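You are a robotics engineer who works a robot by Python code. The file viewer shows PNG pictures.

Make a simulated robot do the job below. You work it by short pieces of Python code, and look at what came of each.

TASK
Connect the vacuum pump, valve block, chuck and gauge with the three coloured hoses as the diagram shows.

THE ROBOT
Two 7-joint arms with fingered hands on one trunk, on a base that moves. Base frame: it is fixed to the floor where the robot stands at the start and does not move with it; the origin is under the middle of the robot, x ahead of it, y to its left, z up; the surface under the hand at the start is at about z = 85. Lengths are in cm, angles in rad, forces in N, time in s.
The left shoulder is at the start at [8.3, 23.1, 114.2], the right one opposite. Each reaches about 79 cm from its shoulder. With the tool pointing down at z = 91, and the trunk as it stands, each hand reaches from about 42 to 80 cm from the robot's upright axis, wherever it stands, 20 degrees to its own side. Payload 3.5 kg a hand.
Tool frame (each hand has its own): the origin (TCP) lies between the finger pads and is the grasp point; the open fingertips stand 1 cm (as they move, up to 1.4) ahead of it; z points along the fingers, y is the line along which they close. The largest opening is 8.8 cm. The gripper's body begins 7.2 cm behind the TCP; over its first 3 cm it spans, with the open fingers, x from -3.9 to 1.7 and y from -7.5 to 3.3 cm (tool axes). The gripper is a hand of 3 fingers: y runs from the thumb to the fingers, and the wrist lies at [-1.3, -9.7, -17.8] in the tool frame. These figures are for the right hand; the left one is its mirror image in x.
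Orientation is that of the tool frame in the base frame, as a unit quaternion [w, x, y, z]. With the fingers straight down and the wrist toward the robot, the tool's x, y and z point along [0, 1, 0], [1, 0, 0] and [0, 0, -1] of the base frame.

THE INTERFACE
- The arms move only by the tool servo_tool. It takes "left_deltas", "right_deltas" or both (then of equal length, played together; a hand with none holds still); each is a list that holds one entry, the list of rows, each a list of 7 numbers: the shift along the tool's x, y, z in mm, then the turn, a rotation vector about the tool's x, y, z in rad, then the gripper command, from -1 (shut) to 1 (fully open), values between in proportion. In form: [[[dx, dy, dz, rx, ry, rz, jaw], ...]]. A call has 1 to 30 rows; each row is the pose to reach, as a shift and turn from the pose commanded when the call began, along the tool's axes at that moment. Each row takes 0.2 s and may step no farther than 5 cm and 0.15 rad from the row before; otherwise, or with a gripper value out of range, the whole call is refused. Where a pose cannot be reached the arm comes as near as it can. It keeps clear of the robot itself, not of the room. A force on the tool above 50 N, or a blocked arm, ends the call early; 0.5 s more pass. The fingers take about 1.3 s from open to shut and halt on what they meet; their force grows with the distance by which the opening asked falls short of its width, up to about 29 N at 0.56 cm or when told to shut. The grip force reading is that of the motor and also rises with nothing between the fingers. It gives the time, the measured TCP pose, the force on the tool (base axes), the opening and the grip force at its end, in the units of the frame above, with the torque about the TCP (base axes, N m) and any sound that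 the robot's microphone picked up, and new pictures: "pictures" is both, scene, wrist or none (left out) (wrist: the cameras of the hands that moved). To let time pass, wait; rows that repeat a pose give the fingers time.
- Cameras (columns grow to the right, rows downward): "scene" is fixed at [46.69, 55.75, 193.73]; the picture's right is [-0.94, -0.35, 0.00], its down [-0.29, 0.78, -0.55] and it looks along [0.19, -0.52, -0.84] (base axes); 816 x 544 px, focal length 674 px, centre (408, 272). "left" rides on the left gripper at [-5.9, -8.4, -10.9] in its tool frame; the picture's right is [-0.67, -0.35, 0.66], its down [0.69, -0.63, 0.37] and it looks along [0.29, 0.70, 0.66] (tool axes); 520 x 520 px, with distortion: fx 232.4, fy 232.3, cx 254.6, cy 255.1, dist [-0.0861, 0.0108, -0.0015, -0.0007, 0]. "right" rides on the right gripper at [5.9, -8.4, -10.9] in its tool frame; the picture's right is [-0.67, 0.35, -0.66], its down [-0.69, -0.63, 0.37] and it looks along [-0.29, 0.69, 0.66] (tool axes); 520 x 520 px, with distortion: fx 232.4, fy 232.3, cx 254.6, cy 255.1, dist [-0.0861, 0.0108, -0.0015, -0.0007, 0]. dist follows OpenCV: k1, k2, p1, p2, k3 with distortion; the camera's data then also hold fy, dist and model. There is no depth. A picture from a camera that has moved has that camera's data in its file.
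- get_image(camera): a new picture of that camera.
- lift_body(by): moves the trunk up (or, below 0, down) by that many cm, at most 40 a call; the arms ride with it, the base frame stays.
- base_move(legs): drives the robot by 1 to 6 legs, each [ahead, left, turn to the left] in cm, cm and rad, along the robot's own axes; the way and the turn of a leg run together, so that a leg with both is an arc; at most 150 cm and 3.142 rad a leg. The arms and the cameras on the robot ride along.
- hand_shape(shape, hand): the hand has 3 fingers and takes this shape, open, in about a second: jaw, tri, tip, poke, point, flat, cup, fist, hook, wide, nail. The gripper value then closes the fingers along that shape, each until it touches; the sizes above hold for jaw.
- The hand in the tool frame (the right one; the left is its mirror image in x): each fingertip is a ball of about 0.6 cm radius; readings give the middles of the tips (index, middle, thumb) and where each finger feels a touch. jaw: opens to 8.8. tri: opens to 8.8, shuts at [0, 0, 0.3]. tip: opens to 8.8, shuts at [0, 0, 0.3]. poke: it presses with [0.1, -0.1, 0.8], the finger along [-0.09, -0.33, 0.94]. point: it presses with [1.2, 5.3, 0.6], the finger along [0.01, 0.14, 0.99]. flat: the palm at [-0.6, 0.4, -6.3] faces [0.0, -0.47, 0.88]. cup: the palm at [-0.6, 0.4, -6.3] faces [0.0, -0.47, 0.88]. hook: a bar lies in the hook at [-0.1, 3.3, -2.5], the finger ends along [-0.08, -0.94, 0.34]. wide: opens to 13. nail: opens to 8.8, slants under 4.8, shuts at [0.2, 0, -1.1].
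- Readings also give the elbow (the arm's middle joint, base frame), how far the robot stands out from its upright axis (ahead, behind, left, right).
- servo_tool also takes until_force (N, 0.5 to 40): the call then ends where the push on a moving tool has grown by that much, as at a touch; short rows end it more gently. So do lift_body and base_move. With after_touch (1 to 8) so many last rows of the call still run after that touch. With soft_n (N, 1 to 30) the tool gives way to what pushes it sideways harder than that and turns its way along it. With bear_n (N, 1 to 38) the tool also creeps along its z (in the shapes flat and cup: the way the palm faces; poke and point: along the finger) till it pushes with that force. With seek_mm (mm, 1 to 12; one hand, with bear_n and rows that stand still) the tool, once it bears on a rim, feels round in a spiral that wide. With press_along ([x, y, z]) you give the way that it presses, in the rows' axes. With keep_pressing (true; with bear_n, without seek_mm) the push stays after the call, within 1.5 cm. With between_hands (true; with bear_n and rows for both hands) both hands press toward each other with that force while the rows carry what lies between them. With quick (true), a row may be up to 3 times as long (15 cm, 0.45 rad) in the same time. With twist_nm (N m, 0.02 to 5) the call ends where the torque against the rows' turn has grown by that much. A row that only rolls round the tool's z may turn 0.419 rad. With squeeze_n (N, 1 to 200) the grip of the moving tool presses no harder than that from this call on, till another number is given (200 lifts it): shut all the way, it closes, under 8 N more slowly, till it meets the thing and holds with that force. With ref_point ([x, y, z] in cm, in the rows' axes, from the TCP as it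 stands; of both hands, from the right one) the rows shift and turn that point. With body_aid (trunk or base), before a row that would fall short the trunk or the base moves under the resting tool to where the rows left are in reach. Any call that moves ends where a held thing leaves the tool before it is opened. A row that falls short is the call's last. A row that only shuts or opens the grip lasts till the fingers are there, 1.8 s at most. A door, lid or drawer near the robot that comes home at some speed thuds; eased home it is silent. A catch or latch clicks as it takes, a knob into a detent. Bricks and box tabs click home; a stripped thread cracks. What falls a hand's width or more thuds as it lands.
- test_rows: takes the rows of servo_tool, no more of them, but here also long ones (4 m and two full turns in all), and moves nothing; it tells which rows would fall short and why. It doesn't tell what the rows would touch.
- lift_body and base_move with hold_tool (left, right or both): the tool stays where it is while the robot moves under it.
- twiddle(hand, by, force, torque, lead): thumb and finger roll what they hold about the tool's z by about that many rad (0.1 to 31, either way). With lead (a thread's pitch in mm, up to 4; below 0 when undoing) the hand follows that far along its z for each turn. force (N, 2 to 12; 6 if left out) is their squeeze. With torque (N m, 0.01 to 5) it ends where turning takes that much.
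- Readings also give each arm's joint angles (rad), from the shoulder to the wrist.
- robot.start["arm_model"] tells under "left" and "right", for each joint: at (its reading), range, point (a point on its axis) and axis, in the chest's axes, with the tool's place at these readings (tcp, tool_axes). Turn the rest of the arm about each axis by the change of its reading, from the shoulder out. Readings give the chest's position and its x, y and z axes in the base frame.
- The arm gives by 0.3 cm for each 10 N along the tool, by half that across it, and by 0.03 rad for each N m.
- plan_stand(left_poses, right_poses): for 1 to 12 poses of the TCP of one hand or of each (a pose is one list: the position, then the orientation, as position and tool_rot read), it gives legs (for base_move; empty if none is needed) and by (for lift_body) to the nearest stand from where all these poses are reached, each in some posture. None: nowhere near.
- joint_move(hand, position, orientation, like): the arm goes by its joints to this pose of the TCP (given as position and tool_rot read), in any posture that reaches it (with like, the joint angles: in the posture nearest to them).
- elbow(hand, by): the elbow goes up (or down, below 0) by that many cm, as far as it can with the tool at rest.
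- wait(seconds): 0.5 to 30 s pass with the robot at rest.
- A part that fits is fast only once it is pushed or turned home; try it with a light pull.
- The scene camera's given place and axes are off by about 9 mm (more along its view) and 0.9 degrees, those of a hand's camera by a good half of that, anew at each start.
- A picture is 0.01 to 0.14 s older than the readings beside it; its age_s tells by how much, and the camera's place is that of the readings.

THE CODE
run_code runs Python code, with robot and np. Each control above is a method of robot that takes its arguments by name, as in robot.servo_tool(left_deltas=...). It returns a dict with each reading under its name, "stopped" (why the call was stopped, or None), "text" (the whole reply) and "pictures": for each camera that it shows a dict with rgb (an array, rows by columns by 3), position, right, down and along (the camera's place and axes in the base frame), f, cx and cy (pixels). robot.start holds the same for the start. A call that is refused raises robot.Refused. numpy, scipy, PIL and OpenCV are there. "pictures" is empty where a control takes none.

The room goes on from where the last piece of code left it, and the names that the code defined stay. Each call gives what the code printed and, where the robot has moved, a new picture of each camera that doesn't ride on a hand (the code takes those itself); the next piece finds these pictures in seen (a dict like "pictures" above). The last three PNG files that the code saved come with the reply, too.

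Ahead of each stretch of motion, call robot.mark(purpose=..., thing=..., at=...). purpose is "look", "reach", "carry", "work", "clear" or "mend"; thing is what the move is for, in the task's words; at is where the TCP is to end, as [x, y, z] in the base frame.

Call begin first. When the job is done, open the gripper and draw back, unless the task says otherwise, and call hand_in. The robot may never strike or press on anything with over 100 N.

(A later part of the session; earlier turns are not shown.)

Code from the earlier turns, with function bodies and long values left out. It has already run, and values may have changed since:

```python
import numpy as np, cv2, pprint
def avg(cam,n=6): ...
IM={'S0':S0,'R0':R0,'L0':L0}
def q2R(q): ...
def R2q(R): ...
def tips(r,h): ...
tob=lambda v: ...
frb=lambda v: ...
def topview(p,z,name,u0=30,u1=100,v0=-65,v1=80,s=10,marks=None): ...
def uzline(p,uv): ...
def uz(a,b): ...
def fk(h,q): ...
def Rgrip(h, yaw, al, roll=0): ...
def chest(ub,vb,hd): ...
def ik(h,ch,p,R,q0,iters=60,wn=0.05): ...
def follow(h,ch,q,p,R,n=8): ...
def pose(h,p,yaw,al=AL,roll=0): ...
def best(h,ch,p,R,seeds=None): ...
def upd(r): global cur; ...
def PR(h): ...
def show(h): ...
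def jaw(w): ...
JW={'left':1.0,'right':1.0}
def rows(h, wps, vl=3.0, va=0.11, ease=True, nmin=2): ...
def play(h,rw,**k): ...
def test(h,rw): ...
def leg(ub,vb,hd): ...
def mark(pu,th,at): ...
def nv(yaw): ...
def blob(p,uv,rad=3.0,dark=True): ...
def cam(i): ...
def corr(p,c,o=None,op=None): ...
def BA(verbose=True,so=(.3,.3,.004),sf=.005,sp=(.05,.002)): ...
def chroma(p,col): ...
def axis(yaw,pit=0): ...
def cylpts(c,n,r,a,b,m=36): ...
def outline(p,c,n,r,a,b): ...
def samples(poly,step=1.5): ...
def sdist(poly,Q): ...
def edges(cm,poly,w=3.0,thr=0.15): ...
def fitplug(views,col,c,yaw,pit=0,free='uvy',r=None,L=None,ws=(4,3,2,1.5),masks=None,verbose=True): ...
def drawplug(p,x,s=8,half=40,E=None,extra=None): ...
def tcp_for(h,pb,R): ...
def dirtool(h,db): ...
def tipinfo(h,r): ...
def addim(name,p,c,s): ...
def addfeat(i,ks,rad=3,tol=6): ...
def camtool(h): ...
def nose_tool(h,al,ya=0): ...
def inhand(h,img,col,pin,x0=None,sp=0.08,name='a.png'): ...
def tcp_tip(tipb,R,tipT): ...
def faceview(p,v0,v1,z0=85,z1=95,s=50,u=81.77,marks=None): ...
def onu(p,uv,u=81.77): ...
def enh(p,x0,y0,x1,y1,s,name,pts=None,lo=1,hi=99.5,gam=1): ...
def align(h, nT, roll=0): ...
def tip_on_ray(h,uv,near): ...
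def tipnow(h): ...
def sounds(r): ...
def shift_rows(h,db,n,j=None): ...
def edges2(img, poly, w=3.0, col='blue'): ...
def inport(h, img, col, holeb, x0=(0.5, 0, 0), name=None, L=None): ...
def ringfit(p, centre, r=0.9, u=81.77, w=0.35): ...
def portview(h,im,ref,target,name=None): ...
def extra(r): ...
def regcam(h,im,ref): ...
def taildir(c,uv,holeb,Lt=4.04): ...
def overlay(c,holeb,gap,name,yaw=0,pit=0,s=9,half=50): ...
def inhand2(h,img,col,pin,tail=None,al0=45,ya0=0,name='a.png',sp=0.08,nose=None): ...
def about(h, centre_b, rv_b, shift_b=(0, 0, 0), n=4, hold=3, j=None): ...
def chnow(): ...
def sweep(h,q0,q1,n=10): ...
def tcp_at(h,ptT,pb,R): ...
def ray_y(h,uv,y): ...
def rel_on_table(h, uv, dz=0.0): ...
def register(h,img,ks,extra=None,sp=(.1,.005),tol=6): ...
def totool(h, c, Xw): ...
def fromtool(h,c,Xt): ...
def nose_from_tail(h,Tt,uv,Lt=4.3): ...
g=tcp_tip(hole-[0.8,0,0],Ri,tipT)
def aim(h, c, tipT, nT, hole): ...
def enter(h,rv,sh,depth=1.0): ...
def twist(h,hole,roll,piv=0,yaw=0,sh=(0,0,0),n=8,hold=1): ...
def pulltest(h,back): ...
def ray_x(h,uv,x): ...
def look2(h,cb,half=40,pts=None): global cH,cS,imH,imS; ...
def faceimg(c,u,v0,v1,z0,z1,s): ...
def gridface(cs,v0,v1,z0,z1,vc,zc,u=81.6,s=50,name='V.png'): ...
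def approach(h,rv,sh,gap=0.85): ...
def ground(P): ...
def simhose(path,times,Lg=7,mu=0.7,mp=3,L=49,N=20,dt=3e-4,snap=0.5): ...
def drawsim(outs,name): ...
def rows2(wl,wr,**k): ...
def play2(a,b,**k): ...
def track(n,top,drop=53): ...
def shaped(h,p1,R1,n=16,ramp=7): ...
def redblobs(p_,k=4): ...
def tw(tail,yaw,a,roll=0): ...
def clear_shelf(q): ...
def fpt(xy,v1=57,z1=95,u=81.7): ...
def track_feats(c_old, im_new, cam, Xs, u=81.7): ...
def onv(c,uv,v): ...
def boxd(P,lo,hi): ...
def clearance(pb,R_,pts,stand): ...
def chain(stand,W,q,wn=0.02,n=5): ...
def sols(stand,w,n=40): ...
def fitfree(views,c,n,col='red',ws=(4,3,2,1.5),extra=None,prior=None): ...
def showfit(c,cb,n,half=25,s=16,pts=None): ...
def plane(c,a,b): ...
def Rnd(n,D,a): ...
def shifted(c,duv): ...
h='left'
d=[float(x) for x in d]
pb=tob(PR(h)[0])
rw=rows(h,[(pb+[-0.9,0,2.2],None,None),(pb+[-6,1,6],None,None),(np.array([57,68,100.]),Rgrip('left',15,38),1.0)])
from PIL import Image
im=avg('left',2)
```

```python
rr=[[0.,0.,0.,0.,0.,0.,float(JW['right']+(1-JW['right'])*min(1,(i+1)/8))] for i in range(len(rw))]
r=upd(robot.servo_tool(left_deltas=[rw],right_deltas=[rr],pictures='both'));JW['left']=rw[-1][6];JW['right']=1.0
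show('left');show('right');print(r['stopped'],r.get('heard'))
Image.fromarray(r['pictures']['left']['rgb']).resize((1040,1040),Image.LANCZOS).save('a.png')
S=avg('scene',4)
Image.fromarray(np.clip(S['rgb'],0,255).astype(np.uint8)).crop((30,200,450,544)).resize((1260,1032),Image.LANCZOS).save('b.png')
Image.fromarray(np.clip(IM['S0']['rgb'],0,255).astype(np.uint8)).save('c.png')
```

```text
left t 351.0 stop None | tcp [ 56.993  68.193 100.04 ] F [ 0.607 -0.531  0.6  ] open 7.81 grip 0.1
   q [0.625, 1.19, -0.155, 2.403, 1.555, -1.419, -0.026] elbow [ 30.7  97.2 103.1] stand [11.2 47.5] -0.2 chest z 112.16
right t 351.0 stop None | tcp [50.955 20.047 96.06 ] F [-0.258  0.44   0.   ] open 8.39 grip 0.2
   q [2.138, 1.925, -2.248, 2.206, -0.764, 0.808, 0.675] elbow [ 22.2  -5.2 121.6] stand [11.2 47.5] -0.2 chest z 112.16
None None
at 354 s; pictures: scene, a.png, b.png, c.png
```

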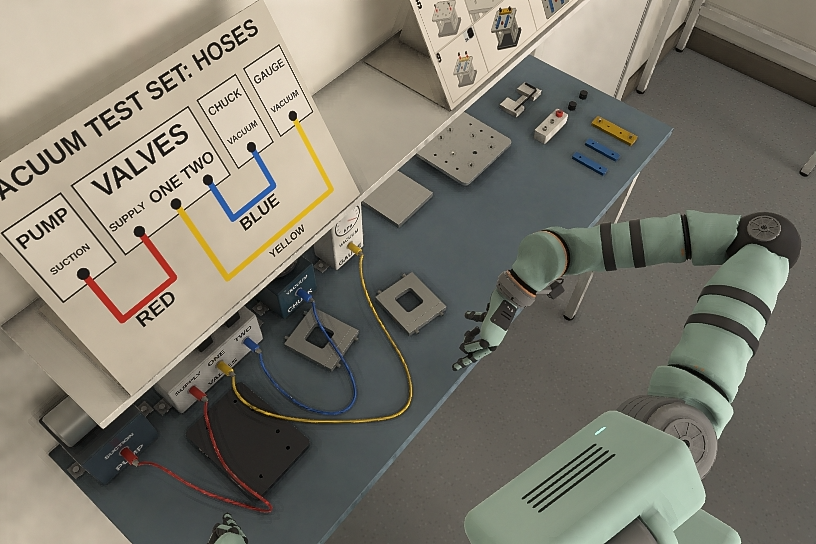

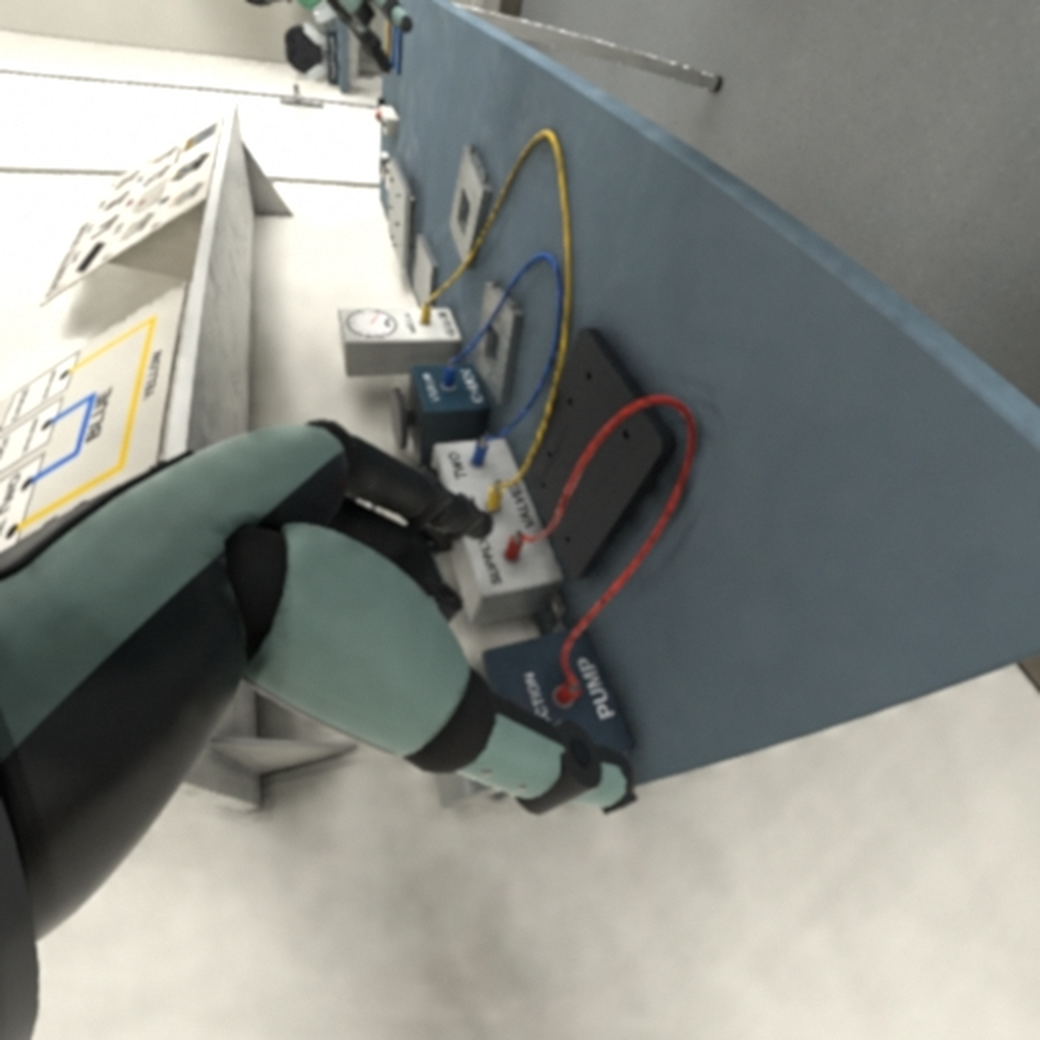

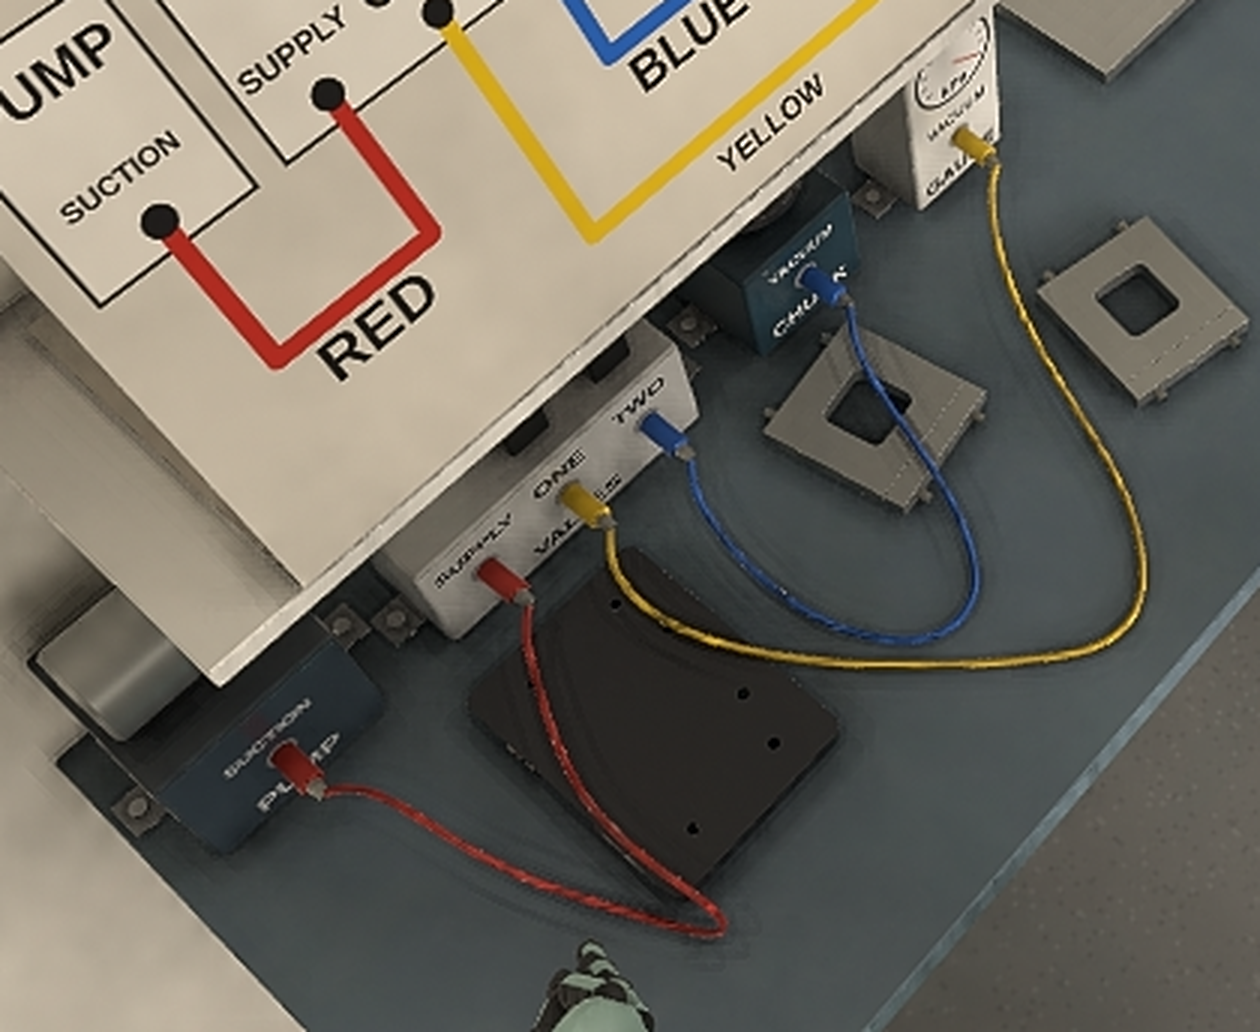

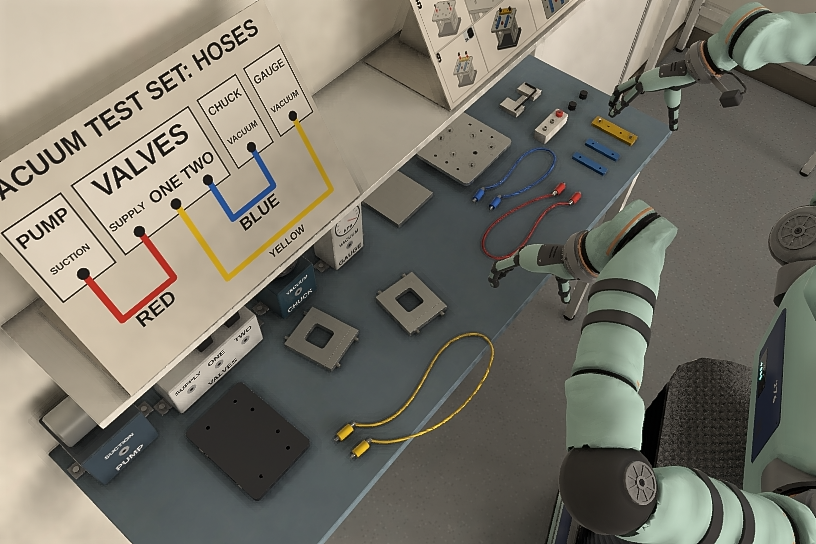

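```python
S2=avg('scene',4)
a=np.asarray(IM['S0']['rgb'],float).mean(2);b=np.asarray(S2['rgb'],float).mean(2)
b*=np.median(a[100:300,50:300])/np.median(b[100:300,50:300])
Image.fromarray(np.clip(np.dstack([a,b,b])*1.4,0,255).astype(np.uint8)).resize((1632,1088),Image.LANCZOS).save('a.png')
```

```text
at 358 s; pictures: a.png
```

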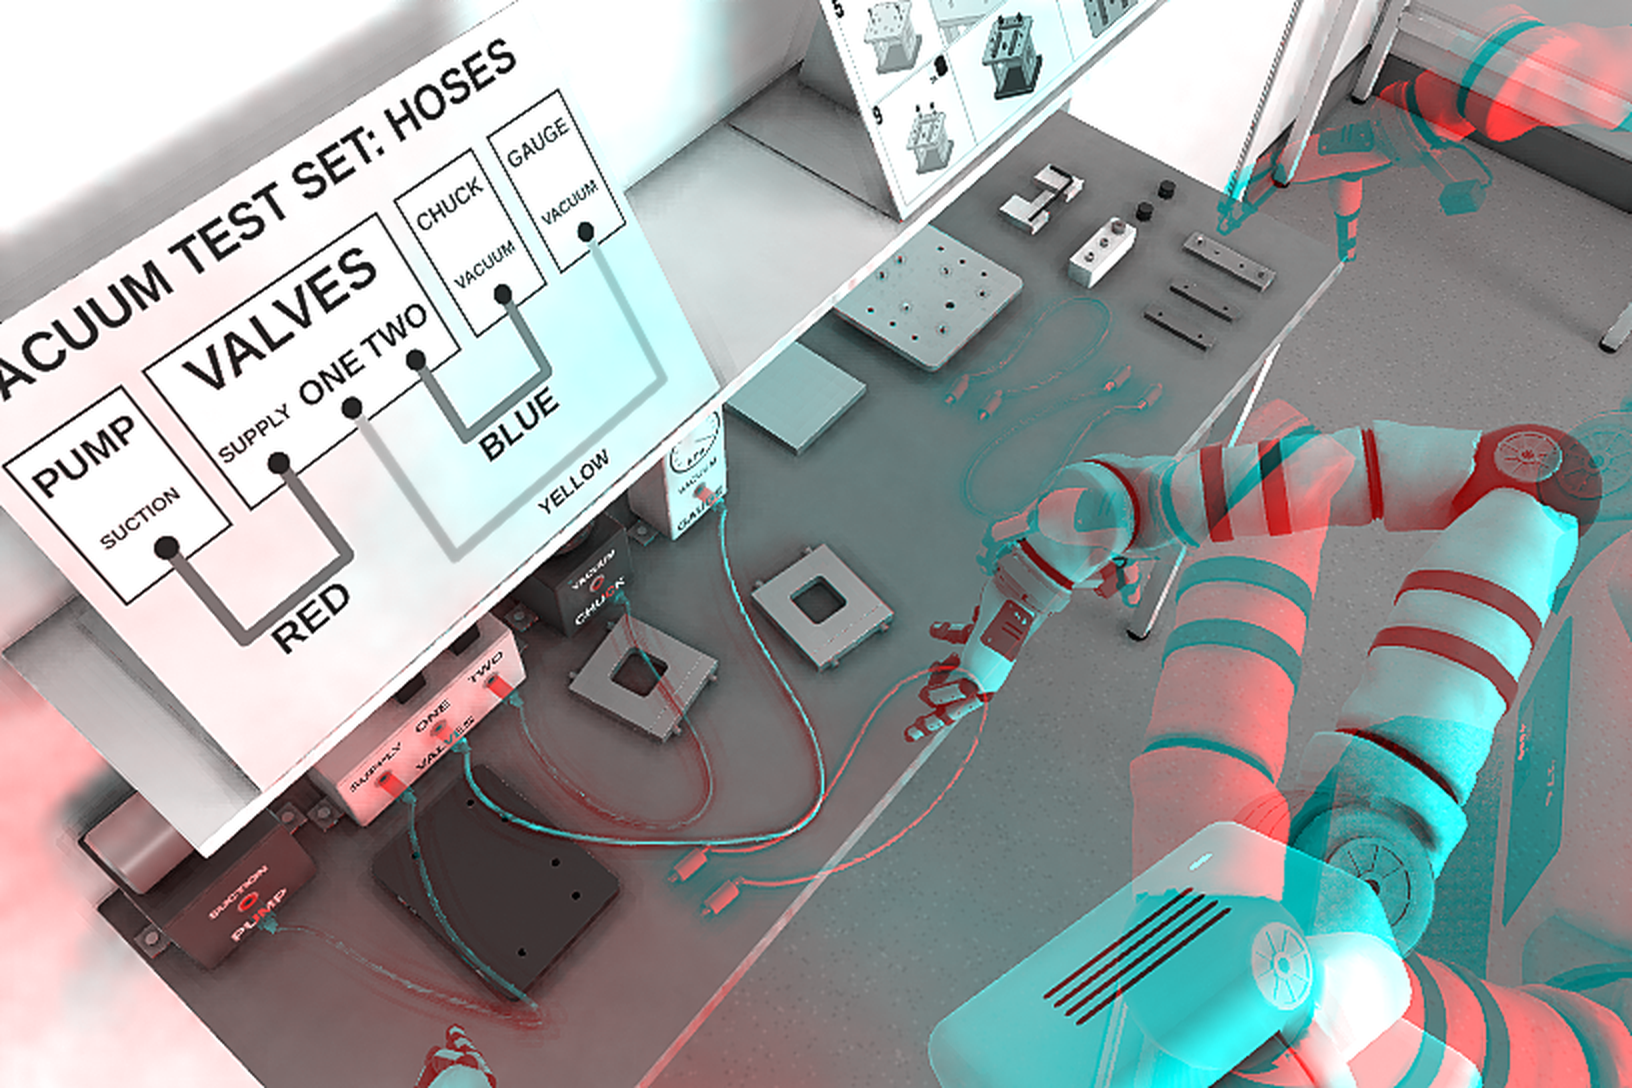

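Request:
hand_in()

```text
Handed in.
```

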